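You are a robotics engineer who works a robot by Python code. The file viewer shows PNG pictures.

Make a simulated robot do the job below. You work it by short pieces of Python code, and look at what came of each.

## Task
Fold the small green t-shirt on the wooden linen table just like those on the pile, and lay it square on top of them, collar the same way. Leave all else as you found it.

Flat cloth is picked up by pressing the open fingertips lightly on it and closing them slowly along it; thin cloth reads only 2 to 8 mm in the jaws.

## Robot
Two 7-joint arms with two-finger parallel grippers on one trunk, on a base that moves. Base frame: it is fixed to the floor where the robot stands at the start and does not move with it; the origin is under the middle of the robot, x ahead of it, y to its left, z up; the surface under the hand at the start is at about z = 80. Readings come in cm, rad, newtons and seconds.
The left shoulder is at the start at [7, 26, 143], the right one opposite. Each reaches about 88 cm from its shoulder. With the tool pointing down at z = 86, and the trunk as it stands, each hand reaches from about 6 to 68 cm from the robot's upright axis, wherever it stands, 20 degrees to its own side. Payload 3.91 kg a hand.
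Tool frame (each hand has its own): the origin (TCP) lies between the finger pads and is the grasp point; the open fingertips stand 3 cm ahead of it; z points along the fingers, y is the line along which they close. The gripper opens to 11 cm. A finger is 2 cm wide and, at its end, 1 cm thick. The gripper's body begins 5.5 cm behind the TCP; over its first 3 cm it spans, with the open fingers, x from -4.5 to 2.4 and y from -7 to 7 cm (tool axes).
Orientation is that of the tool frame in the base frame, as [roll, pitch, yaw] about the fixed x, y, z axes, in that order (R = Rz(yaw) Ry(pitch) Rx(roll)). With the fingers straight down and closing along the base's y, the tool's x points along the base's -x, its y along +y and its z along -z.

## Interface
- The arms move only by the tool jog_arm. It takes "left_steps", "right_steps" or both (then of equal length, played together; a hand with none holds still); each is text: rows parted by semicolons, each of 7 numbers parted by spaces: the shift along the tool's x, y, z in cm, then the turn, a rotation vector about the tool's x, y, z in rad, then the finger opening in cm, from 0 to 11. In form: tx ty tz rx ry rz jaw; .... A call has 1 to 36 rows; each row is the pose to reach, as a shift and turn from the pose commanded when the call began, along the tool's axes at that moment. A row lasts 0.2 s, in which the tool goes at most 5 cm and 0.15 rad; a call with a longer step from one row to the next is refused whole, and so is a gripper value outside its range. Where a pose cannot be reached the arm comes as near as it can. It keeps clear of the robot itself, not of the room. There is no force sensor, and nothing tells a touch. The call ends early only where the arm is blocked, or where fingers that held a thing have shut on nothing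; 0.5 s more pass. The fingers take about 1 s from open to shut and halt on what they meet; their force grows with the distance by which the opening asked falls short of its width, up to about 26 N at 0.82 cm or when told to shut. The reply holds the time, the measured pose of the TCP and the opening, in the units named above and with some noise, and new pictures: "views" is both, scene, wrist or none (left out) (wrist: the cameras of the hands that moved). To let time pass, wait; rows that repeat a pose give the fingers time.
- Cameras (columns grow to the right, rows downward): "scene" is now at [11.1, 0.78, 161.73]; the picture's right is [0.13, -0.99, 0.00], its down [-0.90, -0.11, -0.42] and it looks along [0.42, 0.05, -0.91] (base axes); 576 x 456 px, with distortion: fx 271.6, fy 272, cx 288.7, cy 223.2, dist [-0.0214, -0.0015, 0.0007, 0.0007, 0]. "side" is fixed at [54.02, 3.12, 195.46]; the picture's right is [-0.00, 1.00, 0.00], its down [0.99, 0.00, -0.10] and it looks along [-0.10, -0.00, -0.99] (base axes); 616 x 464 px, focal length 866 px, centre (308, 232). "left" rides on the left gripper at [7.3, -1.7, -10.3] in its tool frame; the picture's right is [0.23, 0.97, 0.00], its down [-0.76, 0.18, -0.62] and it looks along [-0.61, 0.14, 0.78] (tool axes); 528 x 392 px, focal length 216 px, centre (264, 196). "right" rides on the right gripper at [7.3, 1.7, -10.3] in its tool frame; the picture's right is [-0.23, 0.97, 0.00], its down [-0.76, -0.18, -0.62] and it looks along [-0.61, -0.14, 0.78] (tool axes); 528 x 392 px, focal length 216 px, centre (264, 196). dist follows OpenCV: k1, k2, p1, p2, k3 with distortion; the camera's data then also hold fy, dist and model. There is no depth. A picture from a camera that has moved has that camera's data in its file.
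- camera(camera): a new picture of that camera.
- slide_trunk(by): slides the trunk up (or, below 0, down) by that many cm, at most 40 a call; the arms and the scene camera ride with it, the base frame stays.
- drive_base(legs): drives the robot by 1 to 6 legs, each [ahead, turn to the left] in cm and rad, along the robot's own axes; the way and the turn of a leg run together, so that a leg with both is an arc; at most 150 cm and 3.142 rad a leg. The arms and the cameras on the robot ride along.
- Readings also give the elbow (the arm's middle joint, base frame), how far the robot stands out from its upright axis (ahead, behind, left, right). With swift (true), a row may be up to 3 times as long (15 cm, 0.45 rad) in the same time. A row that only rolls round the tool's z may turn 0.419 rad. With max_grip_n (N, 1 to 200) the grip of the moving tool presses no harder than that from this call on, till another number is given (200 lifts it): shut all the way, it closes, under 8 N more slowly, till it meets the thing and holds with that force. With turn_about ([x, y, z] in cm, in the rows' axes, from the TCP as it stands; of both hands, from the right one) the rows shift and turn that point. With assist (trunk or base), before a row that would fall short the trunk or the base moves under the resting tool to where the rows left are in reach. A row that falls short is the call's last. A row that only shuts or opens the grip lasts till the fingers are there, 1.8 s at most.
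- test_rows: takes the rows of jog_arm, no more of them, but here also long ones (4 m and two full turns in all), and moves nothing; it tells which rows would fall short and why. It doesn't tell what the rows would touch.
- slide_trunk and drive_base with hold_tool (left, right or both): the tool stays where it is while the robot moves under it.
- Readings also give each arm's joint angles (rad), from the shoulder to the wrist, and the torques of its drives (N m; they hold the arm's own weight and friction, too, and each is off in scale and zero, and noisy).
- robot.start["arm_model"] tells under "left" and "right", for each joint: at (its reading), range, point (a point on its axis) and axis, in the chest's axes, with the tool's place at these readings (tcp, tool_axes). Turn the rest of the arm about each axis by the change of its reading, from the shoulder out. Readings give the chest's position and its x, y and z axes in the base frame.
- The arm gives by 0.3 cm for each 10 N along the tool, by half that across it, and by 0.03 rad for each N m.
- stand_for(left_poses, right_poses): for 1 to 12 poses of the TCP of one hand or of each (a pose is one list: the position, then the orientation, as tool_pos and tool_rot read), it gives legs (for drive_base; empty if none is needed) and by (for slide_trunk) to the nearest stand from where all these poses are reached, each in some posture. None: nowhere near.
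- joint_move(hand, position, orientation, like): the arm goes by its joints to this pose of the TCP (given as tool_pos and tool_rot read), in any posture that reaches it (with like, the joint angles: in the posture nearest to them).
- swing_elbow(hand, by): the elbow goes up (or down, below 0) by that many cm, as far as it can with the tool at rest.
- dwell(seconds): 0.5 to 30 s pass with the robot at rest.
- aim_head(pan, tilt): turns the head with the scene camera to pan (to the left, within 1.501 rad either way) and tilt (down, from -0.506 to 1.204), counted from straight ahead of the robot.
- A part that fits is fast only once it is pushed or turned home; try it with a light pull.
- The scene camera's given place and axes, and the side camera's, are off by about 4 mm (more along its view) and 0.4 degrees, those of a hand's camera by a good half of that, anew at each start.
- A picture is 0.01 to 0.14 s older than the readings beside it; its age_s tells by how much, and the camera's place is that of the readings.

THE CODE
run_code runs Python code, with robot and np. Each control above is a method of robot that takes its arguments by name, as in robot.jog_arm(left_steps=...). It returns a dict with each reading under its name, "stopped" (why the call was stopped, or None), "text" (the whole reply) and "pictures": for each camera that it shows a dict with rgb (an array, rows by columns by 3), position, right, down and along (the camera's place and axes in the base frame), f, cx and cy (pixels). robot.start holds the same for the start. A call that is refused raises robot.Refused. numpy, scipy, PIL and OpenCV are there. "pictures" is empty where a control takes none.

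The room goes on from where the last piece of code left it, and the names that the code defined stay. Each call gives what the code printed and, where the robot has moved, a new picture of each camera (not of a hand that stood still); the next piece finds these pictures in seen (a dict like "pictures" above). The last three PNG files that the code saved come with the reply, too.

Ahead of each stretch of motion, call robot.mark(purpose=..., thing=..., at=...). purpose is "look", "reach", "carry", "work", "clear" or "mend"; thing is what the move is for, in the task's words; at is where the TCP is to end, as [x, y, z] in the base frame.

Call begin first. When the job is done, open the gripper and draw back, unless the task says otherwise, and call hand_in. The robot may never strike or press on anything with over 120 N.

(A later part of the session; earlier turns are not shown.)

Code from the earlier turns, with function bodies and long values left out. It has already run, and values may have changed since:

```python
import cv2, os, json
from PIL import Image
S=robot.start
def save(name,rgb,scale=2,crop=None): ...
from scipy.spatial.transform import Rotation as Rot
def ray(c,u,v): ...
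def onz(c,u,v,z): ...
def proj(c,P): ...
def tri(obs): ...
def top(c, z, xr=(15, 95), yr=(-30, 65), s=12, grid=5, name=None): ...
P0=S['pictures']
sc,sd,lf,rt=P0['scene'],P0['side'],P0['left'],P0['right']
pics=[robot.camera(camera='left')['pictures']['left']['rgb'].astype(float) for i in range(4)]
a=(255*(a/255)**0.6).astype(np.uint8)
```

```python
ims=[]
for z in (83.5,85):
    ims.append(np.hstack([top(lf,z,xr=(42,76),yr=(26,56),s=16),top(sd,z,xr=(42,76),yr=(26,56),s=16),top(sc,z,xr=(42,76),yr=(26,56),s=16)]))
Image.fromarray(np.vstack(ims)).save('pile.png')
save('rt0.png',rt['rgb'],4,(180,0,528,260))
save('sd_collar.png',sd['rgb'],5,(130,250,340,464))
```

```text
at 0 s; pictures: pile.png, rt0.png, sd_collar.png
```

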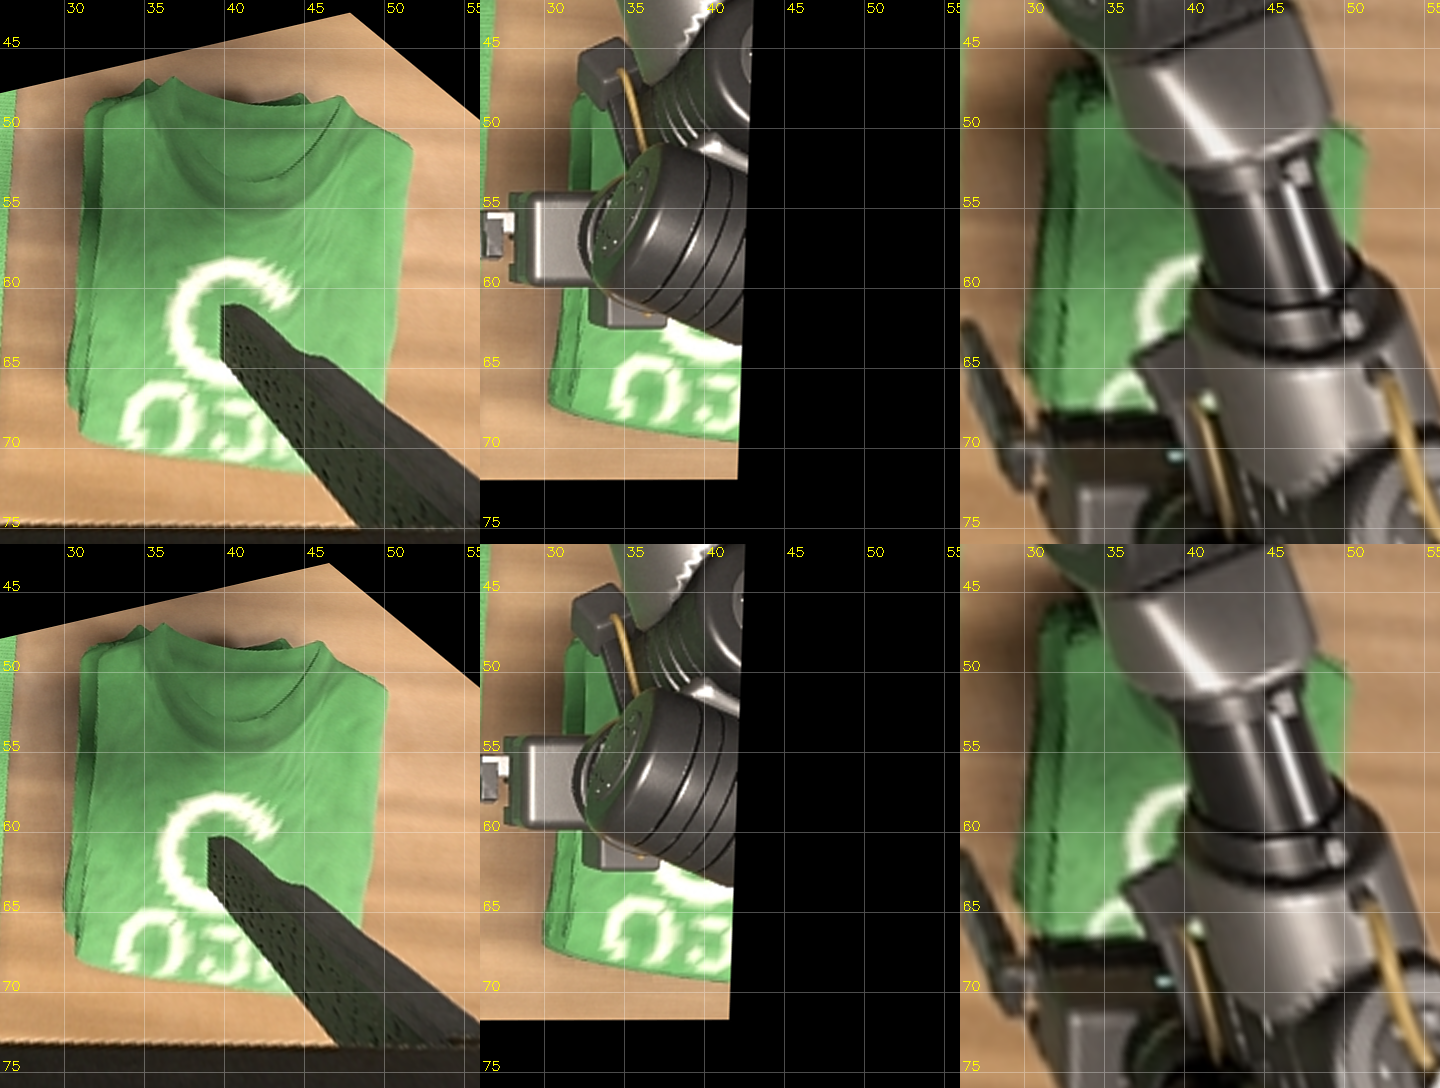

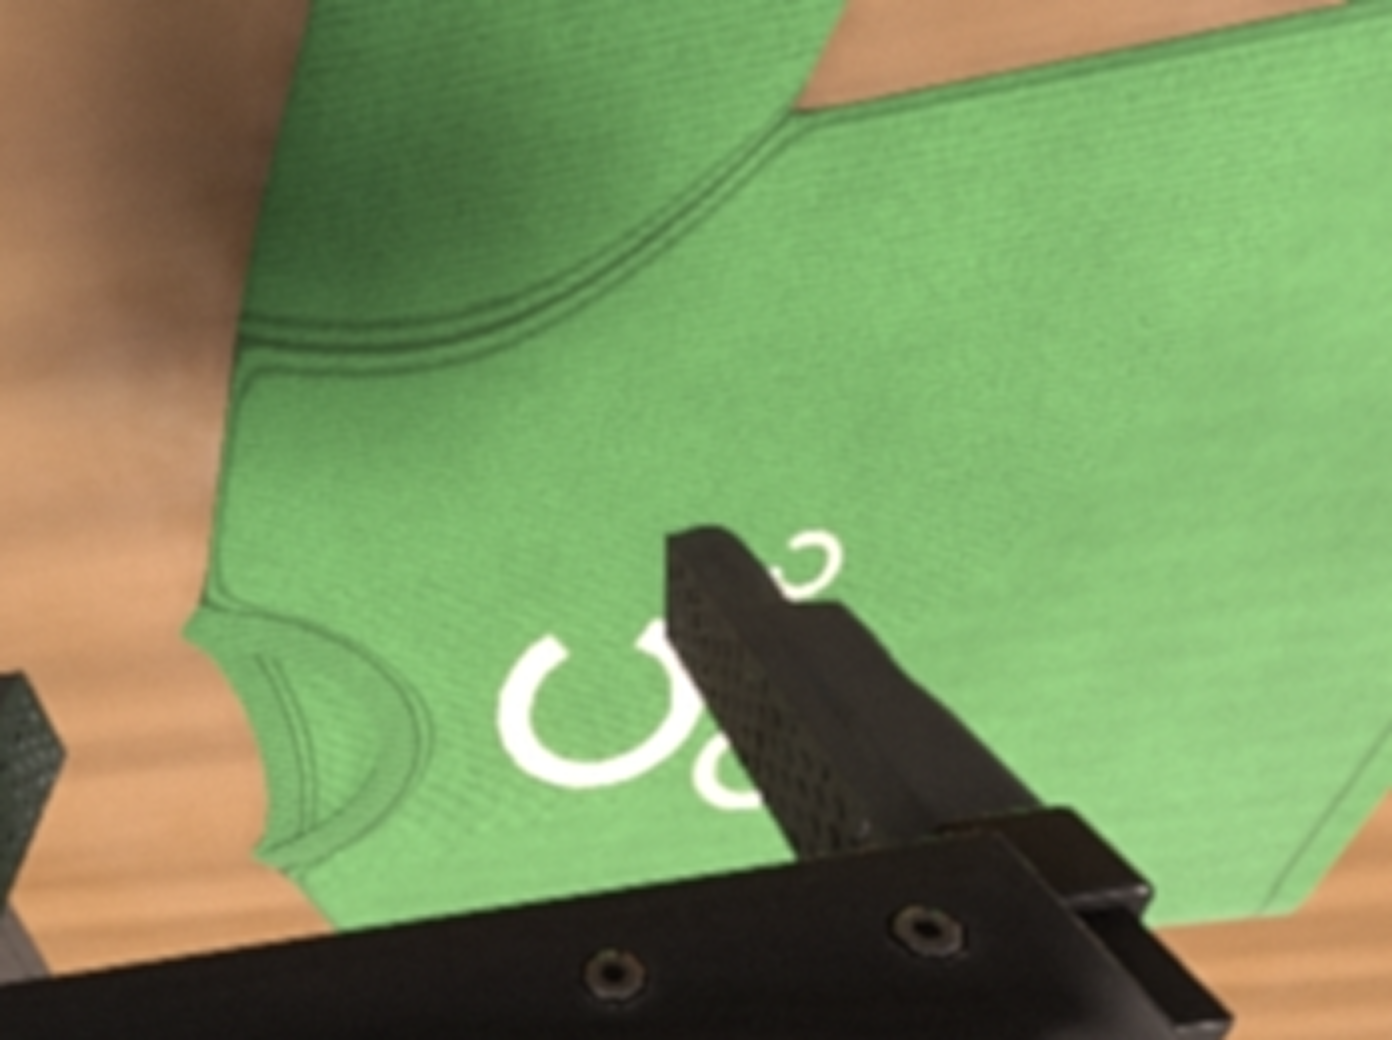

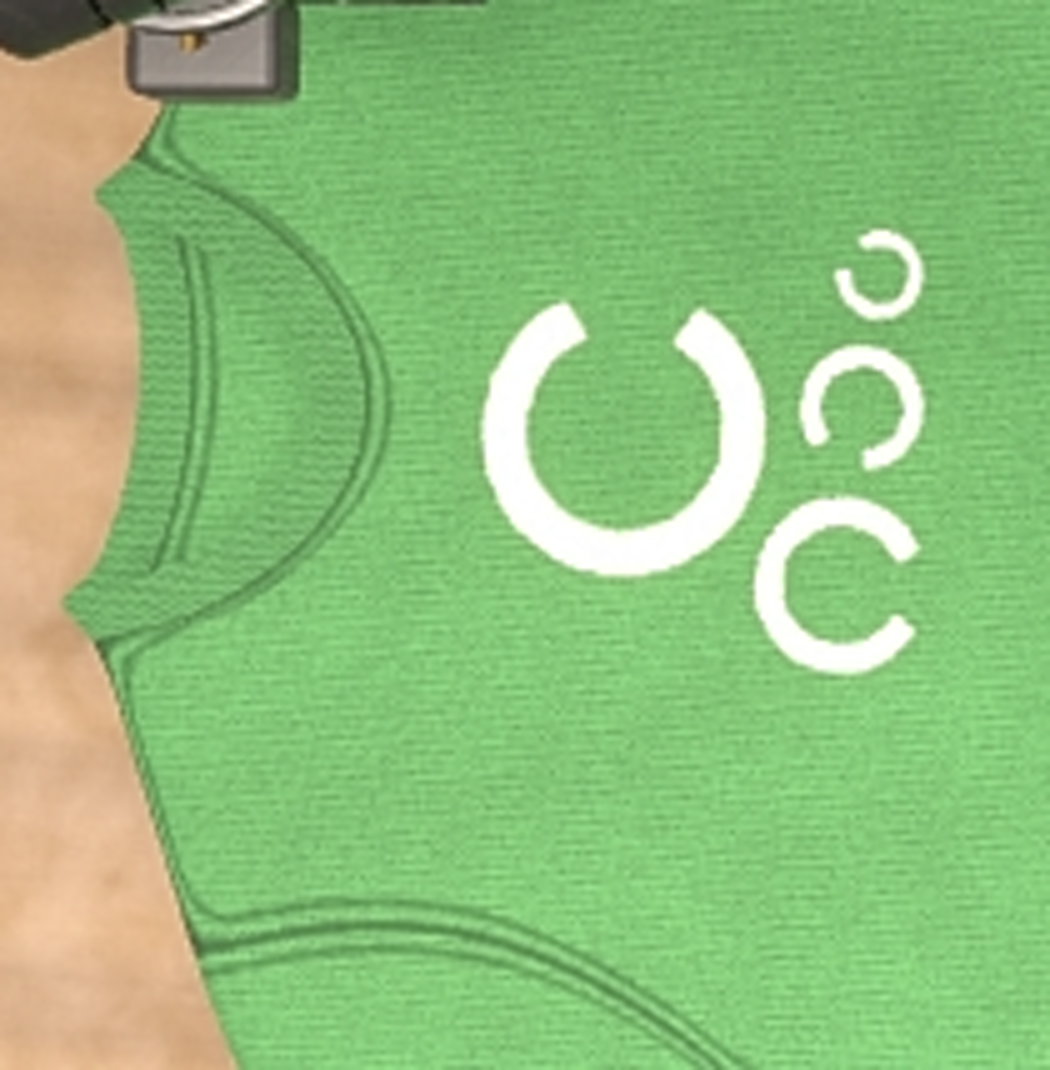

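```python
from scipy.optimize import least_squares
AM={h:{k:np.array(v) for k,v in S['arm_model'][h].items()} for h in ('left','right')}
def rv(w): return Rot.from_rotvec(w).as_matrix()
def rod(a,t):
    K=np.array([[0,-a[2],a[1]],[a[2],0,-a[0]],[-a[1],a[0],0]]); return np.eye(3)+np.sin(t)*K+(1-np.cos(t))*K@K
for h in AM: AM[h]['axis']=AM[h]['axis']/np.linalg.norm(AM[h]['axis'],axis=1)[:,None]
def fk(h,q):
    m=AM[h];R=np.eye(3);t=np.zeros(3);pts=[];axs=[]
    for i in range(7):
        p=m['point'][i];a=m['axis'][i]
        pts.append(R@p+t);axs.append(R@a)
        Ri=rod(a,q[i]-m['at'][i]); t=t+R@(p-Ri@p); R=R@Ri
    return R@m['tcp']+t,R@m['tool_axes'].T,np.array(pts),np.array(axs)
def Rz(a): return rod(np.array([0,0,1.]),a)
def ik(h,p,R,base=(0,0,0,143),q0=None,marg=0.06,w=0.02,it=60):
    Rb=Rz(base[2]); o=np.array([base[0],base[1],base[3]])
    pc=Rb.T@(np.array(p)-o); Rc=Rb.T@R
    m=AM[h]; lo=m['range'][:,0]+marg; hi=m['range'][:,1]-marg
    if q0 is None: q0=m['at']
    q0=np.clip(q0,lo+1e-3,hi-1e-3)
    def f(q):
        P,Q,_,_=fk(h,q)
        return np.r_[P-pc,20*Rot.from_matrix(Q@Rc.T).as_rotvec(),w*(q-q0)]
    def J(q):
        P,Q,pts,ax=fk(h,q)
        return np.vstack([np.cross(ax,P-pts).T,20*ax.T,w*np.eye(7)])
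    r=least_squares(f,q0,J,bounds=(lo,hi),max_nfev=it)
    P,Q,pts,_=fk(h,r.x)
    return r.x,np.linalg.norm(r.fun[:6]),pts@Rb.T+o
def toolR(xdir,lean=None,tilt=0):
    # fingers down, tool x along xdir; the body is then leant by tilt toward lean
    x=np.array([xdir[0],xdir[1],0.]);x/=np.linalg.norm(x);z=np.array([0,0,-1.]);R=np.stack([x,np.cross(z,x),z],1)
    if lean is not None and tilt!=0:
        l=np.array([lean[0],lean[1],0.]);l/=np.linalg.norm(l)
        R=rod(np.cross([0,0,1.],l),tilt)@R
    return R
for h in AM:
    p=AM[h]['point']; print(h,np.linalg.norm(p[3]-p[1]),np.linalg.norm(p[5]-p[3]),np.linalg.norm(AM[h]['tcp']-p[5]))
def uvs(a): return np.array([-np.sin(a),np.cos(a),0]),np.array([np.cos(a),np.sin(a),0])
def stage_poses(a,C):
    u,v=uvs(a);C=np.array([C[0],C[1],80.]);Z=np.array([0,0,1.]);T=np.radians(35)
    def tip(p,R): return (p-3*R[:,2],R)
    def pt(s,t,z=0): return C+(s-22.5)*u+t*v+z*Z
    st={}
    st['1']=[(tip(pt(42.5,t,z),toolR(u,-v,k*T)),tip(pt(4.5,t,z),toolR(-u,-v,k*T))) for t,z,k in ((26,37,1),(10,20,1),(-8,1.5,1))]
    st['2']=[(tip(pt(42.5,9.5+5.5*np.cos(b),5.5*np.sin(b)),toolR(u,-v,k*T)),tip(pt(14.5,9.5+12*np.cos(b),12*np.sin(b)),toolR(-u,-v,k*T))) for b,k in ((0,0),(1.57,.5),(3.05,1))]
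    st['3c']=[(tip(pt(s,7.3,z),toolR(v,u,k*T)),tip(pt(s,-7.3,z),toolR(-v,u,k*T))) for s,z,k in ((4,0,0),(22,17,.5),(42,2,1))]
    st['3h']=[(tip(pt(s,7.3,z),toolR(v,-u,k*T)),tip(pt(s,-7.3,z),toolR(-v,-u,k*T))) for s,z,k in ((43.5,0,0),(22,17,.5),(4,2,1))]
    return st
def best(h,p,R,base):
    b=None
    sg=1 if h=='left' else -1
    for q0 in ([0.6,0.2,0,1.2,0,-1.5,0],[0.8,0.7,-0.7,1.4,0.7,-1.5,0],[0.8,0.7,0.7,1.4,-0.7,-1.5,0]):
        q0=np.array(q0,float)
        P,Q,_,_=fk(h,q0)
        r=ik(h,p,R,base,q0)
        if b is None or r[1]<b[1]: b=r
        if b[1]<0.1: break
    return b
import time;t0=time.time()
for a,C in ((0,(40,0)),(25,(46,-2)),(45,(50.5,-2))):
    st=stage_poses(np.radians(a),C)
    for zt in (133,123):
        for k in st:
            print(a,zt,k,{hd:round(max(best(h,*ps[i],(0,0,np.radians(hd),zt))[1] for ps in st[k] for i,h in enumerate(('left','right'))),1) for hd in (-20,-10,0,10,20)})
print(time.time()-t0)
```

```text
left 37.96255523538951 29.68915963782067 19.000023684195764
right 37.9696905439062 31.10720977522735 19.000005263157167
0 133 1 {-20: np.float64(5.1), -10: np.float64(3.7), 0: np.float64(1.9), 10: np.float64(3.7), 20: np.float64(5.1)}
0 133 2 {-20: np.float64(5.6), -10: np.float64(0.7), 0: np.float64(0.0), 10: np.float64(0.5), 20: np.float64(0.9)}
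0 133 3c {-20: np.float64(15.5), -10: np.float64(13.0), 0: np.float64(12.0), 10: np.float64(14.3), 20: np.float64(17.6)}
0 133 3h {-20: np.float64(11.2), -10: np.float64(11.4), 0: np.float64(15.3), 10: np.float64(19.1), 20: np.float64(22.2)}
0 123 1 {-20: np.float64(9.1), -10: np.float64(7.5), 0: np.float64(5.4), 10: np.float64(7.4), 20: np.float64(9.1)}
0 123 2 {-20: np.float64(4.9), -10: np.float64(3.6), 0: np.float64(4.8), 10: np.float64(5.7), 20: np.float64(4.8)}
0 123 3c {-20: np.float64(16.7), -10: np.float64(16.4), 0: np.float64(16.1), 10: np.float64(16.4), 20: np.float64(17.3)}
0 123 3h {-20: np.float64(16.3), -10: np.float64(15.3), 0: np.float64(16.3), 10: np.float64(18.7), 20: np.float64(22.3)}
25 133 1 {-20: np.float64(6.1), -10: np.float64(6.4), 0: np.float64(5.1), 10: np.float64(3.2), 20: np.float64(0.9)}
25 133 2 {-20: np.float64(12.8), -10: np.float64(8.0), 0: np.float64(3.7), 10: np.float64(0.5), 20: np.float64(0.0)}
25 133 3c {-20: np.float64(8.1), -10: np.float64(8.3), 0: np.float64(9.3), 10: np.float64(11.3), 20: np.float64(25.5)}
25 133 3h {-20: np.float64(11.3), -10: np.float64(10.8), 0: np.float64(15.9), 10: np.float64(20.4), 20: np.float64(29.6)}
25 123 1 {-20: np.float64(11.5), -10: np.float64(10.3), 0: np.float64(8.7), 10: np.float64(6.6), 20: np.float64(4.7)}
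25 123 2 {-20: np.float64(11.5), -10: np.float64(6.4), 0: np.float64(3.3), 10: np.float64(3.2), 20: np.float64(4.4)}
25 123 3c {-20: np.float64(12.0), -10: np.float64(13.3), 0: np.float64(13.3), 10: np.float64(13.7), 20: np.float64(23.4)}
25 123 3h {-20: np.float64(16.5), -10: np.float64(15.1), 0: np.float64(15.4), 10: np.float64(20.4), 20: np.float64(28.6)}
45 133 1 {-20: np.float64(9.8), -10: np.float64(8.5), 0: np.float64(9.0), 10: np.float64(7.7), 20: np.float64(5.8)}
45 133 2 {-20: np.float64(17.5), -10: np.float64(12.8), 0: np.float64(8.0), 10: np.float64(4.3), 20: np.float64(1.1)}
45 133 3c {-20: np.float64(3.6), -10: np.float64(5.2), 0: np.float64(7.6), 10: np.float64(12.4), 20: np.float64(17.1)}
45 133 3h {-20: np.float64(11.3), -10: np.float64(12.1), 0: np.float64(16.6), 10: np.float64(21.8), 20: np.float64(26.4)}
45 123 1 {-20: np.float64(14.5), -10: np.float64(12.7), 0: np.float64(12.8), 10: np.float64(11.2), 20: np.float64(9.1)}
45 123 2 {-20: np.float64(16.1), -10: np.float64(11.2), 0: np.float64(5.8), 10: np.float64(4.6), 20: np.float64(3.6)}
45 123 3c {-20: np.float64(8.5), -10: np.float64(10.0), 0: np.float64(11.3), 10: np.float64(11.0), 20: np.float64(15.8)}
45 123 3h {-20: np.float64(16.6), -10: np.float64(14.9), 0: np.float64(15.5), 10: np.float64(21.4), 20: np.float64(25.9)}
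51.26072859764099
at 0 s; pictures: none, as the robot has not moved
```

```python
np.set_printoptions(precision=2,suppress=True,linewidth=170)
for a,C,zt in ((0,(40,0),138),(45,(50.5,-2),138)):
    st=stage_poses(np.radians(a),C)
    for k in st:
        for ps in st[k]:
            for i,h in enumerate(('left','right')):
                q,e,pts=best(h,*ps[i],(0,0,0,zt))
                print(a,k,h[0],ps[i][0].round(0),'err %.1f'%e,q,'elbow',pts[3].round(0))
```

```text
0 1 l [ 64.  20. 119.] err 0.0 [ 0.7  -0.11  0.    1.84 -0.31 -1.95 -1.27] elbow [ 34.  22. 111.]
0 1 r [ 64. -18. 119.] err 0.0 [ 0.71 -0.13 -0.03  1.82 -0.36 -1.95 -1.19] elbow [ 34. -21. 112.]
0 1 l [ 48.  20. 102.] err 0.0 [ 0.09  0.09 -0.2   2.21 -0.25 -1.69 -1.1 ] elbow [ 13.  29. 101.]
0 1 r [ 48. -18. 102.] err 0.0 [ 0.12  0.11 -0.29  2.2  -0.3  -1.7  -0.97] elbow [ 14. -29. 101.]
0 1 l [30. 20. 84.] err 0.0 [-0.21  0.49 -1.05  2.04  1.01 -0.98 -1.45] elbow [  1.  41. 104.]
0 1 r [ 30. -18.  84.] err 0.0 [ 0.01  0.5  -1.4   2.01  1.3  -1.04 -1.43] elbow [  8. -42. 103.]
0 2 l [55. 20. 83.] err 0.0 [ 0.46 -0.   -0.02  1.11 -0.78 -1.56 -0.77] elbow [ 26.  26. 105.]
0 2 r [62. -8. 83.] err 0.0 [ 0.79 -0.16 -0.32  0.49 -0.38 -1.26 -0.86] elbow [ 35. -19. 114.]
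0 2 l [49. 20. 88.] err 0.0 [ 0.12  0.01 -0.04  1.76 -0.71 -1.57 -0.82] elbow [ 14.  26. 101.]
0 2 r [49. -8. 95.] err 0.0 [ 0.23 -0.08 -0.38  1.81 -0.48 -1.79 -0.73] elbow [ 18. -22. 102.]
0 2 l [42. 20. 83.] err 0.0 [ 0.11  0.54 -1.02  1.84  0.39 -1.1  -0.82] elbow [ 12.  43. 105.]
0 2 r [36. -8. 84.] err 0.0 [ 0.76  0.34 -1.98  1.86 -0.08 -1.48  0.46] elbow [ 31. -36. 111.]
0 3c l [ 47. -18.  83.] err 11.9 [ 0.31 -0.34 -0.95  1.24  1.01 -1.52  2.94] elbow [ 19.  11. 105.]
0 3c r [ 33. -18.  83.] err 0.0 [-0.18  0.07 -0.31  1.92  0.07 -1.73  0.25] elbow [  3. -28. 100.]
0 3c l [ 47.   0. 100.] err 2.6 [ 0.35 -0.19 -0.58  1.7   0.88 -1.95  2.94] elbow [ 22.  17. 104.]
0 3c r [ 33.   0. 100.] err 9.3 [ 0.19  0.03 -0.99  2.   -0.   -1.95  0.96] elbow [ 16. -25. 101.]
0 3c l [47. 21. 84.] err 0.0 [ 0.53  0.56 -0.7   1.27 -1.24 -0.22 -1.4 ] elbow [ 26.  44. 110.]
0 3c r [33. 21. 84.] err 10.4 [ 0.35 -0.34 -1.32  1.17  0.08 -1.83  1.17] elbow [ 20. -11. 106.]
0 3h l [47. 21. 83.] err 0.0 [ 0.33  0.02 -0.5   1.31  1.41 -1.74  2.21] elbow [ 22.  25. 103.]
0 3h r [33. 21. 83.] err 3.3 [ 0.29 -0.34 -1.05  1.14 -0.38 -1.44  1.47] elbow [ 18. -11. 105.]
0 3h l [ 47.  -1. 100.] err 7.7 [ 0.74 -0.34 -1.12  0.89  1.19 -1.95  2.94] elbow [ 31.  11. 113.]
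0 3h r [ 33.  -1. 100.] err 2.5 [-0.14 -0.24 -0.47  2.2  -0.   -1.95  0.44] elbow [  5. -16. 102.]
0 3h l [ 47. -20.  84.] err 16.4 [ 0.52 -0.34 -1.34  1.04  1.21 -1.74  2.94] elbow [ 25.  10. 108.]
0 3h r [ 33. -20.  84.] err 0.0 [ 0.03  0.53 -0.29  1.77 -1.41 -0.47  1.82] elbow [ 11. -44. 105.]
45 1 l [ 54.  29. 119.] err 7.0 [ 0.49  0.41 -0.36  2.21 -0.   -1.95 -0.54] elbow [ 26.  40. 108.]
45 1 r [ 80.   2. 119.] err 0.0 [ 1.42 -0.31  0.21  0.22 -0.15 -1.11 -1.99] elbow [ 43. -15. 136.]
45 1 l [ 42.  18. 102.] err 4.5 [ 0.4   0.5  -1.01  2.23 -0.   -1.95  0.15] elbow [ 22.  42. 107.]
45 1 r [ 69.  -9. 102.] err 0.0 [ 0.76 -0.08  0.08  1.11 -1.13 -1.22 -1.2 ] elbow [ 35. -23. 113.]
45 1 l [29.  5. 84.] err 0.7 [ 0.44  0.16 -1.65  1.71 -0.   -1.95  0.78] elbow [ 23.  29. 104.]
45 1 r [ 56. -22.  84.] err 0.0 [ 0.39  0.43 -0.47  1.31 -0.86 -0.56 -1.03] elbow [ 23. -41. 107.]
45 2 l [47. 23. 83.] err 0.0 [ 0.16 -0.04  0.03  1.53 -0.34 -1.7  -0.47] elbow [ 16.  25. 101.]
45 2 r [71.  8. 83.] err 9.7 [ 0.91 -0.34 -0.41  0.26 -0.2  -0.92 -1.65] elbow [ 37. -12. 119.]
45 2 l [42. 18. 88.] err 0.0 [ 0.12  0.22 -0.55  1.87 -0.23 -1.79 -0.01] elbow [ 14.  33. 101.]
45 2 r [62. -2. 95.] err 0.0 [ 0.67 -0.19 -0.16  1.05 -0.9  -1.43 -1.21] elbow [ 32. -18. 111.]
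45 2 l [38. 14. 83.] err 0.0 [ 0.42  0.33 -1.37  1.71 -0.24 -1.8   0.73] elbow [ 23.  35. 105.]
45 2 r [ 53. -11.  84.] err 0.0 [ 0.36  0.32 -0.64  1.42 -0.7  -0.72 -0.96] elbow [ 22. -36. 105.]
45 3c l [ 69. -10.  83.] err 9.1 [ 0.88 -0.34 -0.51  0.32 -0.31 -0.93 -1.48] elbow [ 36.  12. 118.]
45 3c r [ 58. -20.  83.] err 0.0 [ 0.52 -0.02 -0.07  1.   -0.34 -1.52 -0.37] elbow [ 28. -25. 107.]
45 3c l [ 55.   3. 100.] err 0.0 [ 0.4  -0.34 -0.06  1.61 -0.47 -1.82 -1.75] elbow [ 24.  13. 106.]
45 3c r [ 45.  -7. 100.] err 3.7 [ 0.35  0.09 -0.8   1.92 -0.   -1.95 -0.03] elbow [ 22. -27. 103.]
45 3c l [41. 18. 84.] err 0.0 [-0.01  0.51 -0.45  1.85 -0.75 -0.76 -0.94] elbow [ 10.  43. 104.]
45 3c r [30.  8. 84.] err 0.0 [ 0.42 -0.21 -1.58  1.31 -0.09 -1.94  0.8 ] elbow [ 22. -15. 105.]
45 3h l [41. 18. 83.] err 0.0 [ 0.06 -0.15  0.13  1.65 -0.94 -1.77 -1.55] elbow [ 12.  21. 101.]
45 3h r [30.  8. 83.] err 0.0 [ 0.1  -0.15 -0.93  1.51 -0.08 -1.69  0.23] elbow [ 13. -18. 101.]
45 3h l [ 57.   2. 100.] err 0.0 [ 1.09 -0.34  0.04  0.27 -1.31 -1.91 -0.7 ] elbow [ 40.  13. 124.]
45 3h r [ 46.  -8. 100.] err 6.8 [ 0.21 -0.29 -0.13  1.79 -0.   -1.95 -0.57] elbow [ 18. -15. 103.]
45 3h l [ 70. -11.  84.] err 17.7 [ 0.9  -0.34 -0.49  0.39 -0.37 -1.31 -1.47] elbow [ 36.  12. 118.]
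45 3h r [ 60. -21.  84.] err 1.7 [ 0.93  0.01  0.42  0.18 -0.   -1.54 -0.97] elbow [ 39. -28. 118.]
at 0 s; pictures: none, as the robot has not moved
```

```python
def bfk(h,Q):
    m=AM[h];N=len(Q);R=np.tile(np.eye(3),(N,1,1));t=np.zeros((N,3));pts=np.zeros((N,7,3));axs=np.zeros((N,7,3))
    for i in range(7):
        p=m['point'][i];a=m['axis'][i]
        pts[:,i]=R@p+t;axs[:,i]=R@a
        K=np.array([[0,-a[2],a[1]],[a[2],0,-a[0]],[-a[1],a[0],0]]);d=(Q[:,i]-m['at'][i])[:,None,None]
        Ri=np.eye(3)+np.sin(d)*K+(1-np.cos(d))*(K@K)
        t=t+np.einsum('nij,nj->ni',R,p-Ri@p);R=R@Ri
    return R@m['tcp']+t,R@m['tool_axes'].T,pts,axs
SEEDS=np.array([[0.3,-0.1,-0.3,1.5,0,-1.7,0],[0.6,0.5,-0.9,1.4,0.6,-1.3,0],[0.6,0.5,-0.9,1.4,-0.6,-1.3,0],[0.8,-0.2,0,0.7,0,-1.3,0]])
def bik(h,P,Rm,B,marg=0.07,it=40,seeds=SEEDS):
    # P (N,3), Rm (N,3,3), B (N,4: x,y,heading,z) in the base frame
    P=np.array(P,float);Rm=np.array(Rm,float);B=np.array(B,float);N=len(P);M=len(seeds)
    Rb=Rot.from_euler('z',B[:,2:3]).as_matrix();o=B[:,[0,1,3]]
    pc=np.repeat(np.einsum('nji,nj->ni',Rb,P-o),M,0);Rc=np.repeat(Rb.transpose(0,2,1)@Rm,M,0)
    m=AM[h];lo=m['range'][:,0]+marg;hi=m['range'][:,1]-marg
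    Q=np.tile(seeds,(N,1)).astype(float)
    for k in range(it):
        p,R,pts,ax=bfk(h,Q)
        e=np.concatenate([pc-p,20*Rot.from_matrix(Rc@R.transpose(0,2,1)).as_rotvec()],1)
        J=np.concatenate([np.cross(ax,p[:,None]-pts),20*ax],2).transpose(0,2,1)
        lam=(1+0.3*(e**2).sum(1))[:,None,None]*np.eye(6)
        for rep in range(2):
            dq=np.einsum('nji,nj->ni',J,np.linalg.solve(J@J.transpose(0,2,1)+lam,e[...,None])[...,0])
            if rep==0:
                blk=((Q<=lo+1e-6)&(dq<0))|((Q>=hi-1e-6)&(dq>0)); J=J*(~blk)[:,None,:]
        Q=np.clip(Q+np.clip(dq,-.4,.4),lo,hi)
    p,R,pts,ax=bfk(h,Q)
    e=np.linalg.norm(np.concatenate([pc-p,20*Rot.from_matrix(Rc@R.transpose(0,2,1)).as_rotvec()],1),axis=1).reshape(N,M)
    j=e.argmin(1);idx=np.arange(N)*M+j
    return e.min(1),Q[idx],np.einsum('nij,nkj->nki',Rb,pts[idx])+o[:,None]
Z=np.array([0,0,1.])
def stage_poses(a,C):
    u,v=uvs(a);C=np.array([C[0],C[1],80.]);D=np.radians
    def tip(p,R): return (p-3*R[:,2],R)
    def pt(s,t,z=0): return C+(s-22.5)*u+t*v+z*Z
    st={}
    st['1']=[(tip(pt(42.5,t,z),toolR(u,-v,D(k))),tip(pt(4.5,t,z),toolR(-u,-v,D(k)))) for t,z,k in ((27,37,60),(10,20,50),(-8,1.5,35))]
    st['2']=[(tip(pt(42.5,9.5+5.5*np.cos(b),5.5*np.sin(b)),toolR(u,-v,D(k))),tip(pt(14.5,9.5+12*np.cos(b),12*np.sin(b)),toolR(-u,-v,D(k)))) for b,k in ((0,0),(1.57,25),(3.05,35))]
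    st['3']=[(tip(pt(s,7.3,z),toolR(v,u,D(k))),tip(pt(s,-7.3,z),toolR(-v,u,D(k)))) for s,z,k in ((4,0,0),(22,15,30),(42,2,20))]
    return st
import itertools
t0=time.time()
res=[]
HD=np.arange(-35,36,5);ZT=(143,135,127)
for a in (20,30,40,50):
  u,v=uvs(np.radians(a))
  for cy in (-7,-3):
    # keep the near hem corner 3 cm inside the table's edge
    c=22.5*u-9.5*v; cx=24.5+0.056*(cy+c[1])+3-c[0]
    st=stage_poses(np.radians(a),(cx,cy))
    print('a',a,'C',round(cx,1),cy,'shoulder corner y',round(cy+(-20*u-9.5*v)[1],1),'collar',round(cy+(-22.5*u-5.4*v)[1],1))
    for k in st:
        B=[(0,0,np.radians(hd),zt) for hd in HD for zt in ZT]
        E=np.zeros((len(st[k]),2,len(B)))
        for i,h in enumerate(('left','right')):
            e,_,_=bik(h,[ps[i][0] for ps in st[k] for b in B],[ps[i][1] for ps in st[k] for b in B],[b for ps in st[k] for b in B])
            E[:,i]=e.reshape(len(st[k]),len(B))
        w=E.max((0,1)); j=np.argsort(w)[:4]
        print('  ',k,[(int(np.degrees(B[x][2]).round()),B[x][3],round(float(w[x]),1)) for x in j],'n ok',(w<0.2).sum(),E[:,:,j[0]].round(1).tolist())
print(time.time()-t0)
```

```text
a 20 C 44.7 -7 shoulder corner y -29.0 collar -30.0
   1 [(20, 143, 0.0), (35, 143, 0.0), (0, 143, 0.0), (15, 135, 0.0)] n ok 17 [[0.0, 0.0], [0.0, 0.0], [0.0, 0.0]]
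   2 [(10, 135, 0.0), (20, 135, 0.0), (15, 135, 0.0), (25, 135, 0.0)] n ok 10 [[0.0, 0.0], [0.0, 0.0], [0.0, 0.0]]
   3 [(-20, 143, 3.9), (-25, 143, 5.0), (-30, 135, 5.7), (-15, 143, 5.9)] n ok 0 [[3.8, 0.0], [0.0, 3.0], [0.0, 3.9]]
a 20 C 45.0 -3 shoulder corner y -25.0 collar -26.0
   1 [(-10, 143, 0.0), (35, 143, 0.0), (15, 135, 0.0), (35, 135, 0.0)] n ok 22 [[0.0, 0.0], [0.0, 0.0], [0.0, 0.0]]
   2 [(15, 135, 0.0), (25, 135, 0.0), (20, 135, 0.0), (10, 135, 0.0)] n ok 8 [[0.0, 0.0], [0.0, 0.0], [0.0, 0.0]]
   3 [(-15, 143, 5.4), (-10, 143, 5.7), (-20, 143, 6.5), (-25, 135, 7.2)] n ok 0 [[3.5, 0.0], [0.0, 3.6], [0.0, 5.4]]
a 30 C 47.4 -7 shoulder corner y -29.1 collar -29.2
   1 [(30, 143, 0.0), (10, 143, 0.0), (15, 143, 0.0), (25, 143, 0.0)] n ok 9 [[0.0, 0.0], [0.0, 0.0], [0.0, 0.0]]
   2 [(25, 135, 0.0), (15, 127, 0.0), (20, 135, 0.0), (15, 135, 0.0)] n ok 6 [[0.0, 0.0], [0.0, 0.0], [0.0, 0.0]]
   3 [(-30, 135, 3.4), (-25, 143, 3.5), (-30, 143, 3.8), (-25, 135, 4.2)] n ok 0 [[0.0, 0.0], [0.0, 3.3], [0.0, 3.4]]
a 30 C 47.6 -3 shoulder corner y -25.1 collar -25.2
   1 [(30, 143, 0.0), (25, 143, 0.0), (25, 135, 0.0), (15, 143, 0.0)] n ok 12 [[0.0, 0.0], [0.0, 0.0], [0.0, 0.0]]
   2 [(25, 135, 0.0), (20, 127, 0.0), (25, 127, 0.0), (30, 135, 0.0)] n ok 8 [[0.0, 0.0], [0.0, 0.0], [0.0, 0.0]]
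   3 [(-20, 143, 4.2), (-25, 135, 4.8), (-15, 143, 5.0), (-20, 135, 5.0)] n ok 0 [[3.3, 0.0], [0.0, 0.5], [0.0, 4.2]]
a 40 C 49.5 -7 shoulder corner y -28.4 collar -27.7
   1 [(25, 143, 0.0), (35, 143, 0.0), (30, 143, 0.0), (20, 143, 0.5)] n ok 3 [[0.0, 0.0], [0.0, 0.0], [0.0, 0.0]]
   2 [(20, 135, 0.0), (25, 135, 0.0), (30, 135, 0.0), (25, 127, 0.0)] n ok 4 [[0.0, 0.0], [0.0, 0.0], [0.0, 0.0]]
   3 [(-25, 135, 1.8), (-30, 135, 3.1), (-20, 135, 3.7), (-15, 135, 4.2)] n ok 0 [[1.1, 0.0], [0.0, 1.8], [0.0, 0.0]]
a 40 C 49.7 -3 shoulder corner y -24.4 collar -23.7
   1 [(30, 143, 0.0), (35, 135, 0.0), (20, 143, 0.0), (35, 143, 0.0)] n ok 5 [[0.0, 0.0], [0.0, 0.0], [0.0, 0.0]]
   2 [(30, 135, 0.0), (25, 135, 0.0), (25, 127, 0.0), (30, 127, 0.0)] n ok 4 [[0.0, 0.0], [0.0, 0.0], [0.0, 0.0]]
   3 [(-25, 135, 2.1), (-20, 135, 2.7), (-15, 135, 3.6), (-30, 135, 3.9)] n ok 0 [[0.0, 1.2], [0.0, 1.7], [0.0, 2.1]]
a 50 C 50.9 -7 shoulder corner y -27.1 collar -25.6
   1 [(30, 143, 1.4), (25, 143, 2.4), (35, 143, 2.4), (20, 143, 3.5)] n ok 0 [[1.0, 0.0], [1.3, 0.0], [1.4, 0.0]]
   2 [(25, 135, 0.0), (30, 135, 0.0), (20, 135, 0.5), (35, 135, 1.0)] n ok 2 [[0.0, 0.0], [0.0, 0.0], [0.0, 0.0]]
   3 [(-20, 135, 2.8), (-25, 127, 3.4), (-25, 135, 3.8), (-20, 127, 4.3)] n ok 0 [[2.8, 1.5], [0.0, 0.5], [0.0, 0.0]]
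a 50 C 51.1 -3 shoulder corner y -23.1 collar -21.6
   1 [(35, 143, 0.1), (30, 143, 0.8), (25, 143, 1.8), (20, 143, 2.8)] n ok 1 [[0.0, 0.0], [0.0, 0.0], [0.1, 0.0]]
   2 [(30, 135, 0.0), (35, 135, 0.0), (25, 135, 0.2), (35, 127, 0.7)] n ok 2 [[0.0, 0.0], [0.0, 0.0], [0.0, 0.0]]
   3 [(-20, 135, 2.6), (-15, 135, 3.2), (-25, 127, 3.7), (-20, 127, 4.3)] n ok 0 [[1.8, 2.6], [0.0, 0.5], [0.0, 0.0]]
15.692881107330322
at 0 s; pictures: none, as the robot has not moved
```

```python
# align the flat shirt's picture between cameras to refine the table's height
def green(im):
    im=im.astype(np.float32); return (im[...,1]-im[...,0])/(im.sum(-1)+30)
def whitemask(im):
    im=im.astype(float); return (im[...,2]/(im[...,1]+1)>0.82)&(im[...,1]>170)&(im[...,0]<im[...,1]+12)
for z in (79.5,80,80.5):
    a=top(sd,z,xr=(46,66),yr=(-22,8),s=20,grid=0); b=top(rt,z,xr=(46,66),yr=(-22,8),s=20,grid=0)
    ga,gb=green(a),green(b)
    Image.fromarray(np.stack([np.clip(ga*1200+100,0,255),np.clip(gb*1200+100,0,255),np.clip(gb*1200+100,0,255)],-1).astype(np.uint8)).save('ov%.1f.png'%z)
zc=80.2
pts={'hemN':onz(sd,983.5/2,449/2,zc),'hemF':onz(lf,221,207,zc),'hemF_sc':onz(sc,100+577/4,90+269/4,zc),'colN':onz(sd,130+95/5-.4,250+193/5-.4,zc),'colF':onz(sd,130+63/5-.4,250+603/5-.4,zc),
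 'pitN':onz(sd,595/2,425/2,zc),'tipN':onz(sd,489/2,283/2,zc),'cuffN':onz(sd,616/2,373/2,zc),'tipF':onz(sc,100+948/4,90+243/4,zc),'shF':onz(sd,130+198/5-.4,250+950/5-.4,zc)}
for k,v in pts.items(): print(k,v)
O0=(pts['colN']+pts['colF'])/2; e=pts['hemN']-pts['pitN']; u0=e/np.linalg.norm(e); v0=np.array([u0[1],-u0[0],0])
print(O0,u0,np.degrees(np.arctan2(u0[0],u0[1])))
for k,v in pts.items(): print(k,round((v-O0)@u0,2),round((v-O0)@v0,2))
```

```text
hemN [41.18 27.71 80.2 ]
hemF [74.1  25.52 80.2 ]
hemF_sc [73.8  25.52 80.2 ]
colN [ 49.8  -18.08  80.2 ]
colF [ 60.59 -18.69  80.2 ]
pitN [39.62  1.68 80.2 ]
tipN [29.96 -5.52 80.2 ]
cuffN [36.09  3.08 80.2 ]
tipF [81.24 -8.79 80.2 ]
shF [ 69.55 -14.97  80.2 ]
[ 55.2  -18.39  80.2 ] [0.06 1.   0.  ] 3.4351139641795276
hemN 45.17 -16.75
hemF 44.96 16.24
hemF_sc 44.94 15.94
colN -0.01 -5.4
colF 0.01 5.4
pitN 19.1 -16.75
tipN 11.33 -25.96
cuffN 20.29 -20.35
tipF 11.14 25.42
shF 4.27 14.12
at 0 s; pictures: ov79.5.png, ov80.0.png, ov80.5.png
```

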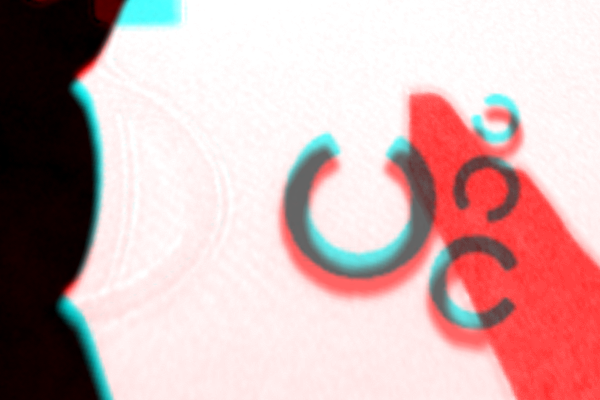

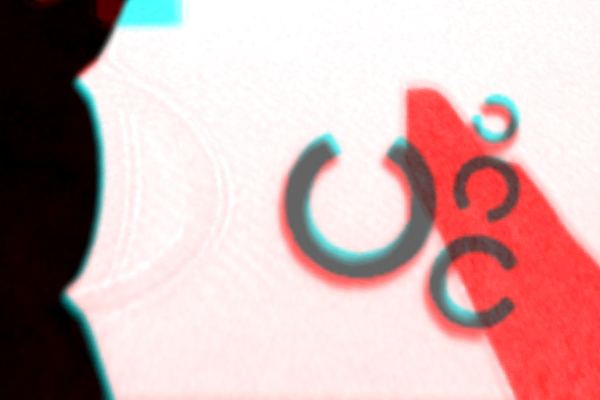

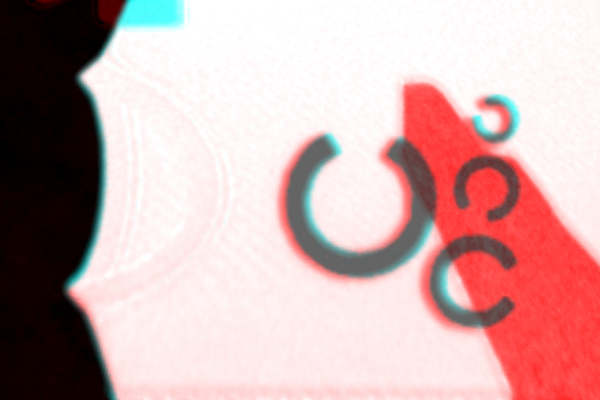

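```python
D=np.radians
H=('left','right')
def meas(r,h): return np.array(r[h+'_tool_pos'],float),Rot.from_euler('xyz',r[h+'_tool_rot']).as_matrix()
cmd={h:[*meas(S,h),11.0] for h in H}
last=S
def sync(r):
    for h in H: cmd[h][0],cmd[h][1]=meas(r,h)
def rows(h,path):
    p0,R0,_=cmd[h]; out=[]
    for p,R,j in path:
        out.append(' '.join('%.4f'%x for x in np.r_[R0.T@(np.array(p)-p0),Rot.from_matrix(R0.T@R).as_rotvec(),j]))
    return '; '.join(out)
def steps(h,path):
    pp=[cmd[h]]+list(path)
    return max(np.linalg.norm(np.array(a[0])-b[0]) for a,b in zip(pp,pp[1:])),max(Rot.from_matrix(a[1].T@b[1]).magnitude() for a,b in zip(pp,pp[1:]))
def ease(n,k=0.6):
    x=np.arange(1,n+1)/n; return (1-k)*x+k*(3*x**2-2*x**3)
def slerp(R0,R1,f): return R0@rv(f*Rot.from_matrix(R0.T@R1).as_rotvec())
def line(A,B,n,k=0.6): return [(np.array(A[0])+(np.array(B[0])-A[0])*f,slerp(A[1],B[1],f),A[2]+(B[2]-A[2])*f) for f in ease(n,k)]
def report(r):
    print('stopped:',r['stopped'],'t',r['time_s'],'chest',r['chest position'],'base',r['robot x, y, heading'])
    for h in H:
        p,R=meas(r,h)
        print(h,p,'off',p-cmd[h][0],'rot off %.3f'%Rot.from_matrix(cmd[h][1].T@R).magnitude(),'gap',r[h+'_finger_gap'],'q',np.array(r[h+'_joint angles']),'tau',np.array(r[h+'_joint torques']),'elb',r[h+'_elbow'])
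def test(L=None,R=None):
    kw={h+'_steps':rows(h,p) for h,p in zip(H,(L,R)) if p is not None}
    print([np.round(steps(h,p),3) for h,p in zip(H,(L,R)) if p is not None])
    r=robot.test_rows(**kw); print(r['text']); return r
def go(L=None,R=None,**k):
    global last
    kw={h+'_steps':rows(h,p) for h,p in zip(H,(L,R)) if p is not None}
    r=robot.jog_arm(**kw,**k); last=r
    for h,p in zip(H,(L,R)):
        if p is not None: cmd[h]=[np.array(p[-1][0],float),p[-1][1],p[-1][2]]
    report(r)
    if r['stopped']: print(r['text'])
    return r
def sh0(s,t,z): 
    p=O0+s*u0+t*v0; p[2]=z; return p
gL=(sh0(42.5,9.3,97),toolR(u0),4.5); gR=(sh0(5,9.3,97),toolR(-u0),4.5)
print(gL[0],gR[0])
test(line(cmd['left'],gL,16),line(cmd['right'],gR,16))
for a,C in ((40,(49.6,-5.5)),(36,(48.8,-5.5))):
  st=stage_poses(D(a),C)
  for k,hds in (('1',(15,20,25,30)),('2',(15,20,25,30)),('3',(-20,-25,-30))):
    for zt in (132,137):
        out=[]
        for hd in hds:
            E=[bik(h,[ps[i][0] for ps in st[k]],[ps[i][1] for ps in st[k]],[(0,0,D(hd),zt)]*3,marg=0.05)[0].round(1).tolist() for i,h in enumerate(H)]
            out.append((hd,E))
        print(a,k,zt,out)
```

```text
[67.03 23.48 97.  ] [ 64.78 -13.95  97.  ]
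[array([0.97, 0.13]), array([1.67, 0.12])]
right hand would fall short: row 2, 3, 4, 5, 6, 7, 8, 9, 10, 11, 12, 13, 14, 15, 16 (row 2: the arm would meet the robot's body; short by 0.9 cm and 0.07 rad; another posture of the arm reaches the last pose; with assist the robot looks for a place from which the rows are in reach)
40 1 132 [(15, [[2.6, 5.1, 1.4], [0.0, 0.0, 0.0]]), (20, [[1.5, 4.2, 0.7], [0.0, 0.0, 0.0]]), (25, [[0.3, 3.2, 0.0], [0.0, 0.0, 0.0]]), (30, [[0.0, 2.1, 0.0], [0.0, 0.0, 0.0]])]
40 1 137 [(15, [[1.3, 3.2, 0.0], [0.0, 0.0, 0.0]]), (20, [[0.2, 2.3, 0.0], [0.0, 0.0, 0.0]]), (25, [[0.0, 1.3, 0.0], [0.0, 0.0, 0.0]]), (30, [[0.0, 0.2, 0.0], [0.0, 0.0, 0.0]])]
40 2 132 [(15, [[0.0, 0.0, 0.0], [0.6, 0.0, 0.0]]), (20, [[0.0, 0.0, 0.0], [0.0, 0.0, 0.0]]), (25, [[0.0, 0.0, 0.0], [0.0, 0.0, 0.0]]), (30, [[0.0, 0.0, 0.0], [0.0, 0.0, 0.0]])]
40 2 137 [(15, [[0.0, 0.0, 0.0], [2.4, 0.0, 0.0]]), (20, [[0.0, 0.0, 0.0], [1.1, 0.0, 0.0]]), (25, [[0.0, 0.0, 0.0], [0.0, 0.0, 0.0]]), (30, [[0.0, 0.0, 0.0], [0.0, 0.0, 0.0]])]
40 3 132 [(-20, [[1.1, 0.0, 0.0], [0.0, 3.8, 0.0]]), (-25, [[0.0, 0.0, 0.0], [0.0, 2.9, 0.0]]), (-30, [[0.0, 0.0, 0.0], [2.4, 1.9, 1.2]])]
40 3 137 [(-20, [[2.8, 0.0, 0.0], [0.0, 1.3, 0.0]]), (-25, [[1.4, 0.0, 0.0], [1.1, 0.3, 0.0]]), (-30, [[0.0, 0.0, 0.0], [3.7, 0.0, 1.0]])]
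36 1 132 [(15, [[1.2, 3.9, 0.8], [0.0, 0.0, 0.0]]), (20, [[0.0, 3.0, 0.1], [0.0, 0.0, 0.0]]), (25, [[0.0, 2.0, 0.0], [0.0, 0.0, 0.0]]), (30, [[0.0, 0.9, 0.0], [0.0, 0.0, 0.0]])]
36 1 137 [(15, [[0.0, 2.0, 0.0], [0.0, 0.0, 0.0]]), (20, [[0.0, 1.1, 0.0], [0.0, 0.0, 0.0]]), (25, [[0.0, 0.1, 0.0], [0.0, 0.0, 0.0]]), (30, [[0.0, 0.0, 0.0], [0.0, 0.0, 0.0]])]
36 2 132 [(15, [[0.0, 0.0, 0.0], [0.0, 0.0, 0.0]]), (20, [[0.0, 0.0, 0.0], [0.0, 0.0, 0.0]]), (25, [[0.0, 0.0, 0.0], [0.0, 0.0, 0.0]]), (30, [[0.0, 0.0, 0.0], [0.0, 0.0, 0.0]])]
36 2 137 [(15, [[0.0, 0.0, 0.0], [1.9, 0.0, 0.0]]), (20, [[0.0, 0.0, 0.0], [0.3, 0.0, 0.0]]), (25, [[0.0, 0.0, 0.0], [0.0, 0.0, 0.0]]), (30, [[0.0, 0.0, 0.0], [0.0, 0.0, 0.0]])]
36 3 132 [(-20, [[0.7, 0.0, 0.0], [0.0, 4.7, 0.0]]), (-25, [[0.0, 0.0, 0.0], [0.0, 3.9, 1.2]]), (-30, [[0.0, 0.0, 0.0], [0.1, 2.9, 2.4]])]
36 3 137 [(-20, [[2.4, 0.0, 0.0], [0.0, 2.2, 0.0]]), (-25, [[0.9, 0.0, 0.0], [0.0, 1.3, 1.0]]), (-30, [[0.0, 0.0, 0.0], [2.0, 0.3, 2.2]])]
at 0 s; pictures: scene, side
```

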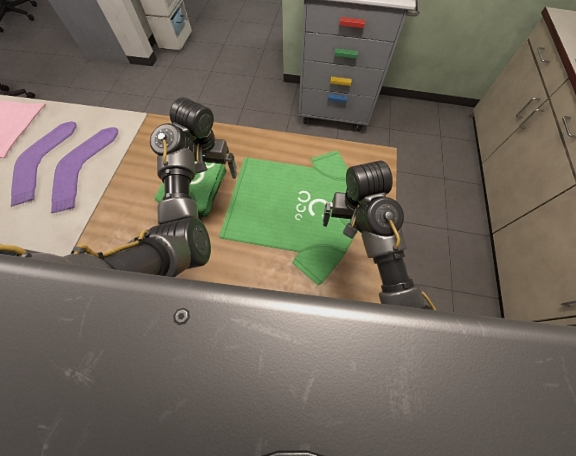

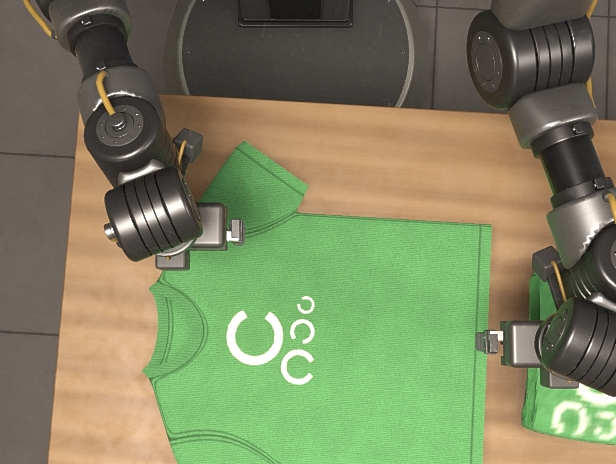

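```python
def line2(A,B,n,lag=0.0,dip=0,k=0.7):
    out=[]
    for i in range(1,n+1):
        x=i/n; f=(1-k)*x+k*(3*x*x-2*x**3)
        g=np.clip((x-lag)/(1-lag),0,1); g=0.6*g+0.4*(3*g*g-2*g**3)
        out.append((np.array(A[0])+(np.array(B[0])-A[0])*f-Z*dip*np.sin(np.pi*f),slerp(A[1],B[1],g),A[2]+(B[2]-A[2])*f))
    return out
for zR,lag,n in ((97,0.3,19),(95,0.25,18),(95,0.35,20)):
    gL=(sh0(42.5,9.3,97),toolR(u0),4.5); gR=(sh0(5,9.3,zR),toolR(-u0),4.5)
    test(line2(cmd['left'],gL,n),line2(cmd['right'],gR,n,lag))
```

```text
[array([0.85, 0.1 ]), array([1.47, 0.14])]
left hand would fall short: row 3, 4, 5, 6, 7, 8, 9, 10, 11, 12, 13, 14, 15, 16, 17, 18, 19 (row 3: the arm would meet the robot's body; short by 0.5 cm and 0.07 rad; another posture of the arm reaches the last pose; with assist the robot looks for a place from which the rows are in reach)
right hand would fall short: row 7, 8, 9, 10, 11, 12, 13, 14, 15, 16, 17, 18, 19 (row 7: the arm would meet the robot's body; short by 1.4 cm and 0.087 rad; another posture of the arm reaches the last pose; with assist the robot looks for a place from which the rows are in reach)
[array([0.89, 0.11]), array([1.55, 0.13])]
left hand would fall short: row 2, 3, 4, 5, 6, 7, 8, 9 (row 2: the arm would meet the robot's body; short by 0.4 cm and 0.07 rad; another posture of the arm reaches the last pose; with assist the robot looks for a place from which the rows are in reach)
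right hand would fall short: row 6, 7, 8, 9, 10, 11, 12, 13, 14, 15, 16, 17, 18 (row 6: the arm would meet the robot's body; short by 1.4 cm and 0.087 rad; another posture of the arm reaches the last pose; with assist the robot looks for a place from which the rows are in reach)
[array([0.8, 0.1]), array([1.4 , 0.14])]
left hand would fall short: row 3, 4, 5, 6, 7, 8, 9, 10, 11, 12, 13, 14, 15, 16, 17, 18, 19, 20 (row 3: the arm would meet the robot's body; short by 0.4 cm and 0.07 rad; another posture of the arm reaches the last pose; with assist the robot looks for a place from which the rows are in reach)
at 0 s; pictures: scene, side
```

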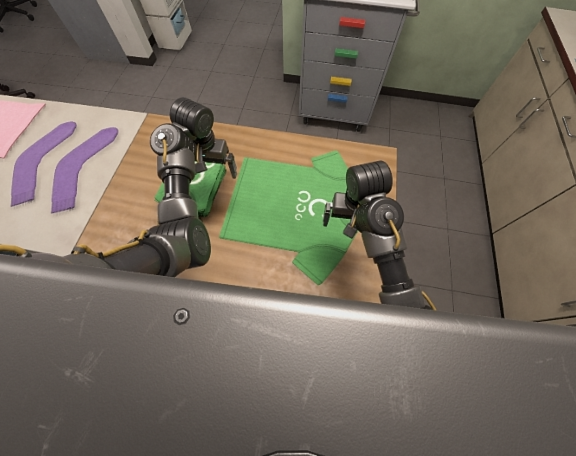

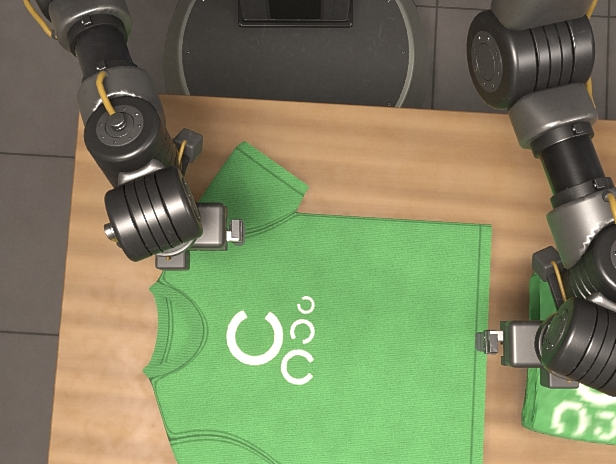

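```python
def wfk(h,q,base=(0,0,0,143)):
    P,R,pts,_=fk(h,np.array(q,float)); Rb=Rz(base[2]); o=np.array([base[0],base[1],base[3]]); return Rb@P+o,Rb@R
q0=np.array(S['left_joint angles'])
for q6 in (-1.85,-1.8,-1.75,-1.7,-1.6):
    path=[]
    q=q0.copy();q[5]=q6;path.append((*wfk('left',q),11))
    for q7 in np.arange(0.3,-0.85,-0.1):
        q[6]=q7;path.append((*wfk('left',q),11))
    print(q6,robot.test_rows(left_steps=rows('left',path))['text'][:150])
gL=(sh0(42.5,9.3,95),toolR(u0),4.5); gR=(sh0(5,9.3,95),toolR(-u0),4.5)
test(line2(cmd['left'],gL,20,0.35),line2(cmd['right'],gR,20,0.35))
```

```text
-1.85 left hand would fall short: row 3, 4, 5, 6, 7, 8, 9, 10, 11, 12, 13 (row 3: the arm would meet the robot's body; short by 0.0 cm and 0.105 rad; anothe
-1.8 left hand would fall short: row 6, 7, 8, 9, 10, 11, 12, 13 (row 6: the arm would meet the robot's body; short by 0.0 cm and 0.105 rad; another posture
-1.75 every row is in reach
-1.7 every row is in reach
-1.6 every row is in reach
[array([0.81, 0.15]), array([1.4 , 0.14])]
every row is in reach
at 0 s; pictures: scene, side
```

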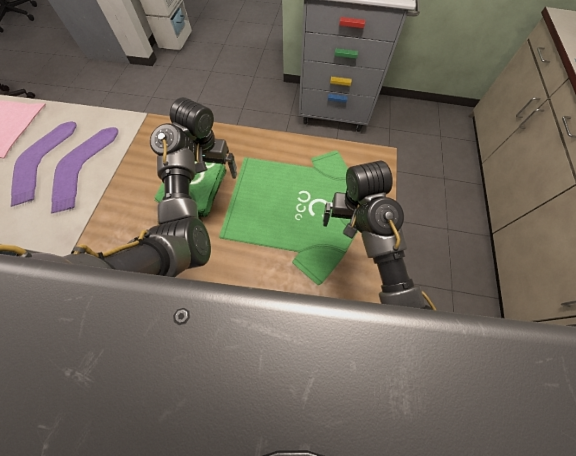

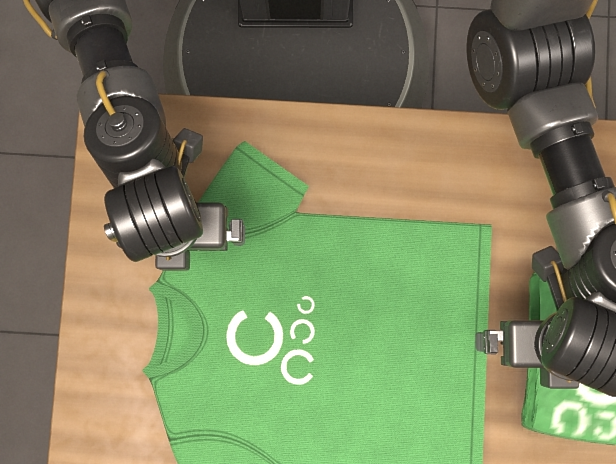

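```python
robot.mark(purpose='reach',thing='small green t-shirt',at=[67.0,23.5,83.2])
r1=go(line2(cmd['left'],gL,20,0.35),line2(cmd['right'],gR,20,0.35),views='both')
P1=r1['pictures']
r2=robot.slide_trunk(by=-9); last=r2
for h in H: cmd[h][0]=cmd[h][0]+Z*(r2['chest position'][2]-r1['chest position'][2])
report(r2)
save('l1.png',P1['left']['rgb'],2);save('r1.png',P1['right']['rgb'],2)
```

```text
stopped: None t 5.7 chest [0.06, 0.0, 143.02] base [-0.02, 0.01, 0.0]
left [67.03 23.44 94.99] off [ 0.   -0.04 -0.01] rot off 0.006 gap 4.5 q [ 1.    0.08 -0.24  0.35 -0.8  -1.23 -0.79] tau [18.35  1.04  2.18  7.58  0.11 -0.17  0.39] elb [40.4, 28.2, 125.1]
right [ 64.81 -13.95  94.97] off [ 0.03  0.   -0.03] rot off 0.007 gap 4.5 q [ 0.89 -0.05 -0.22  0.55 -0.81 -1.38 -0.53] tau [25.99 -1.28  0.53  5.42 -0.24 -0.03 -0.14] elb [38.2, -23.4, 121.6]
stopped: None t 7.3 chest [-0.05, -0.0, 133.93] base [-0.02, 0.01, 0.0]
left [66.99 23.49 86.06] off [-0.04  0.01  0.15] rot off 0.007 gap 4.5 q [ 1.    0.08 -0.24  0.35 -0.81 -1.23 -0.78] tau [18.6  -0.7   2.26  7.35  0.23  0.06  0.34] elb [40.4, 28.2, 116.0]
right [ 64.76 -13.96  86.08] off [-0.02 -0.01  0.17] rot off 0.003 gap 4.5 q [ 0.89 -0.05 -0.22  0.56 -0.82 -1.39 -0.52] tau [25.39 -1.81  0.57  5.48  0.01  0.   -0.18] elb [38.3, -23.4, 112.6]
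at 7 s; pictures: scene, right, left, side, l1.png, r1.png
```

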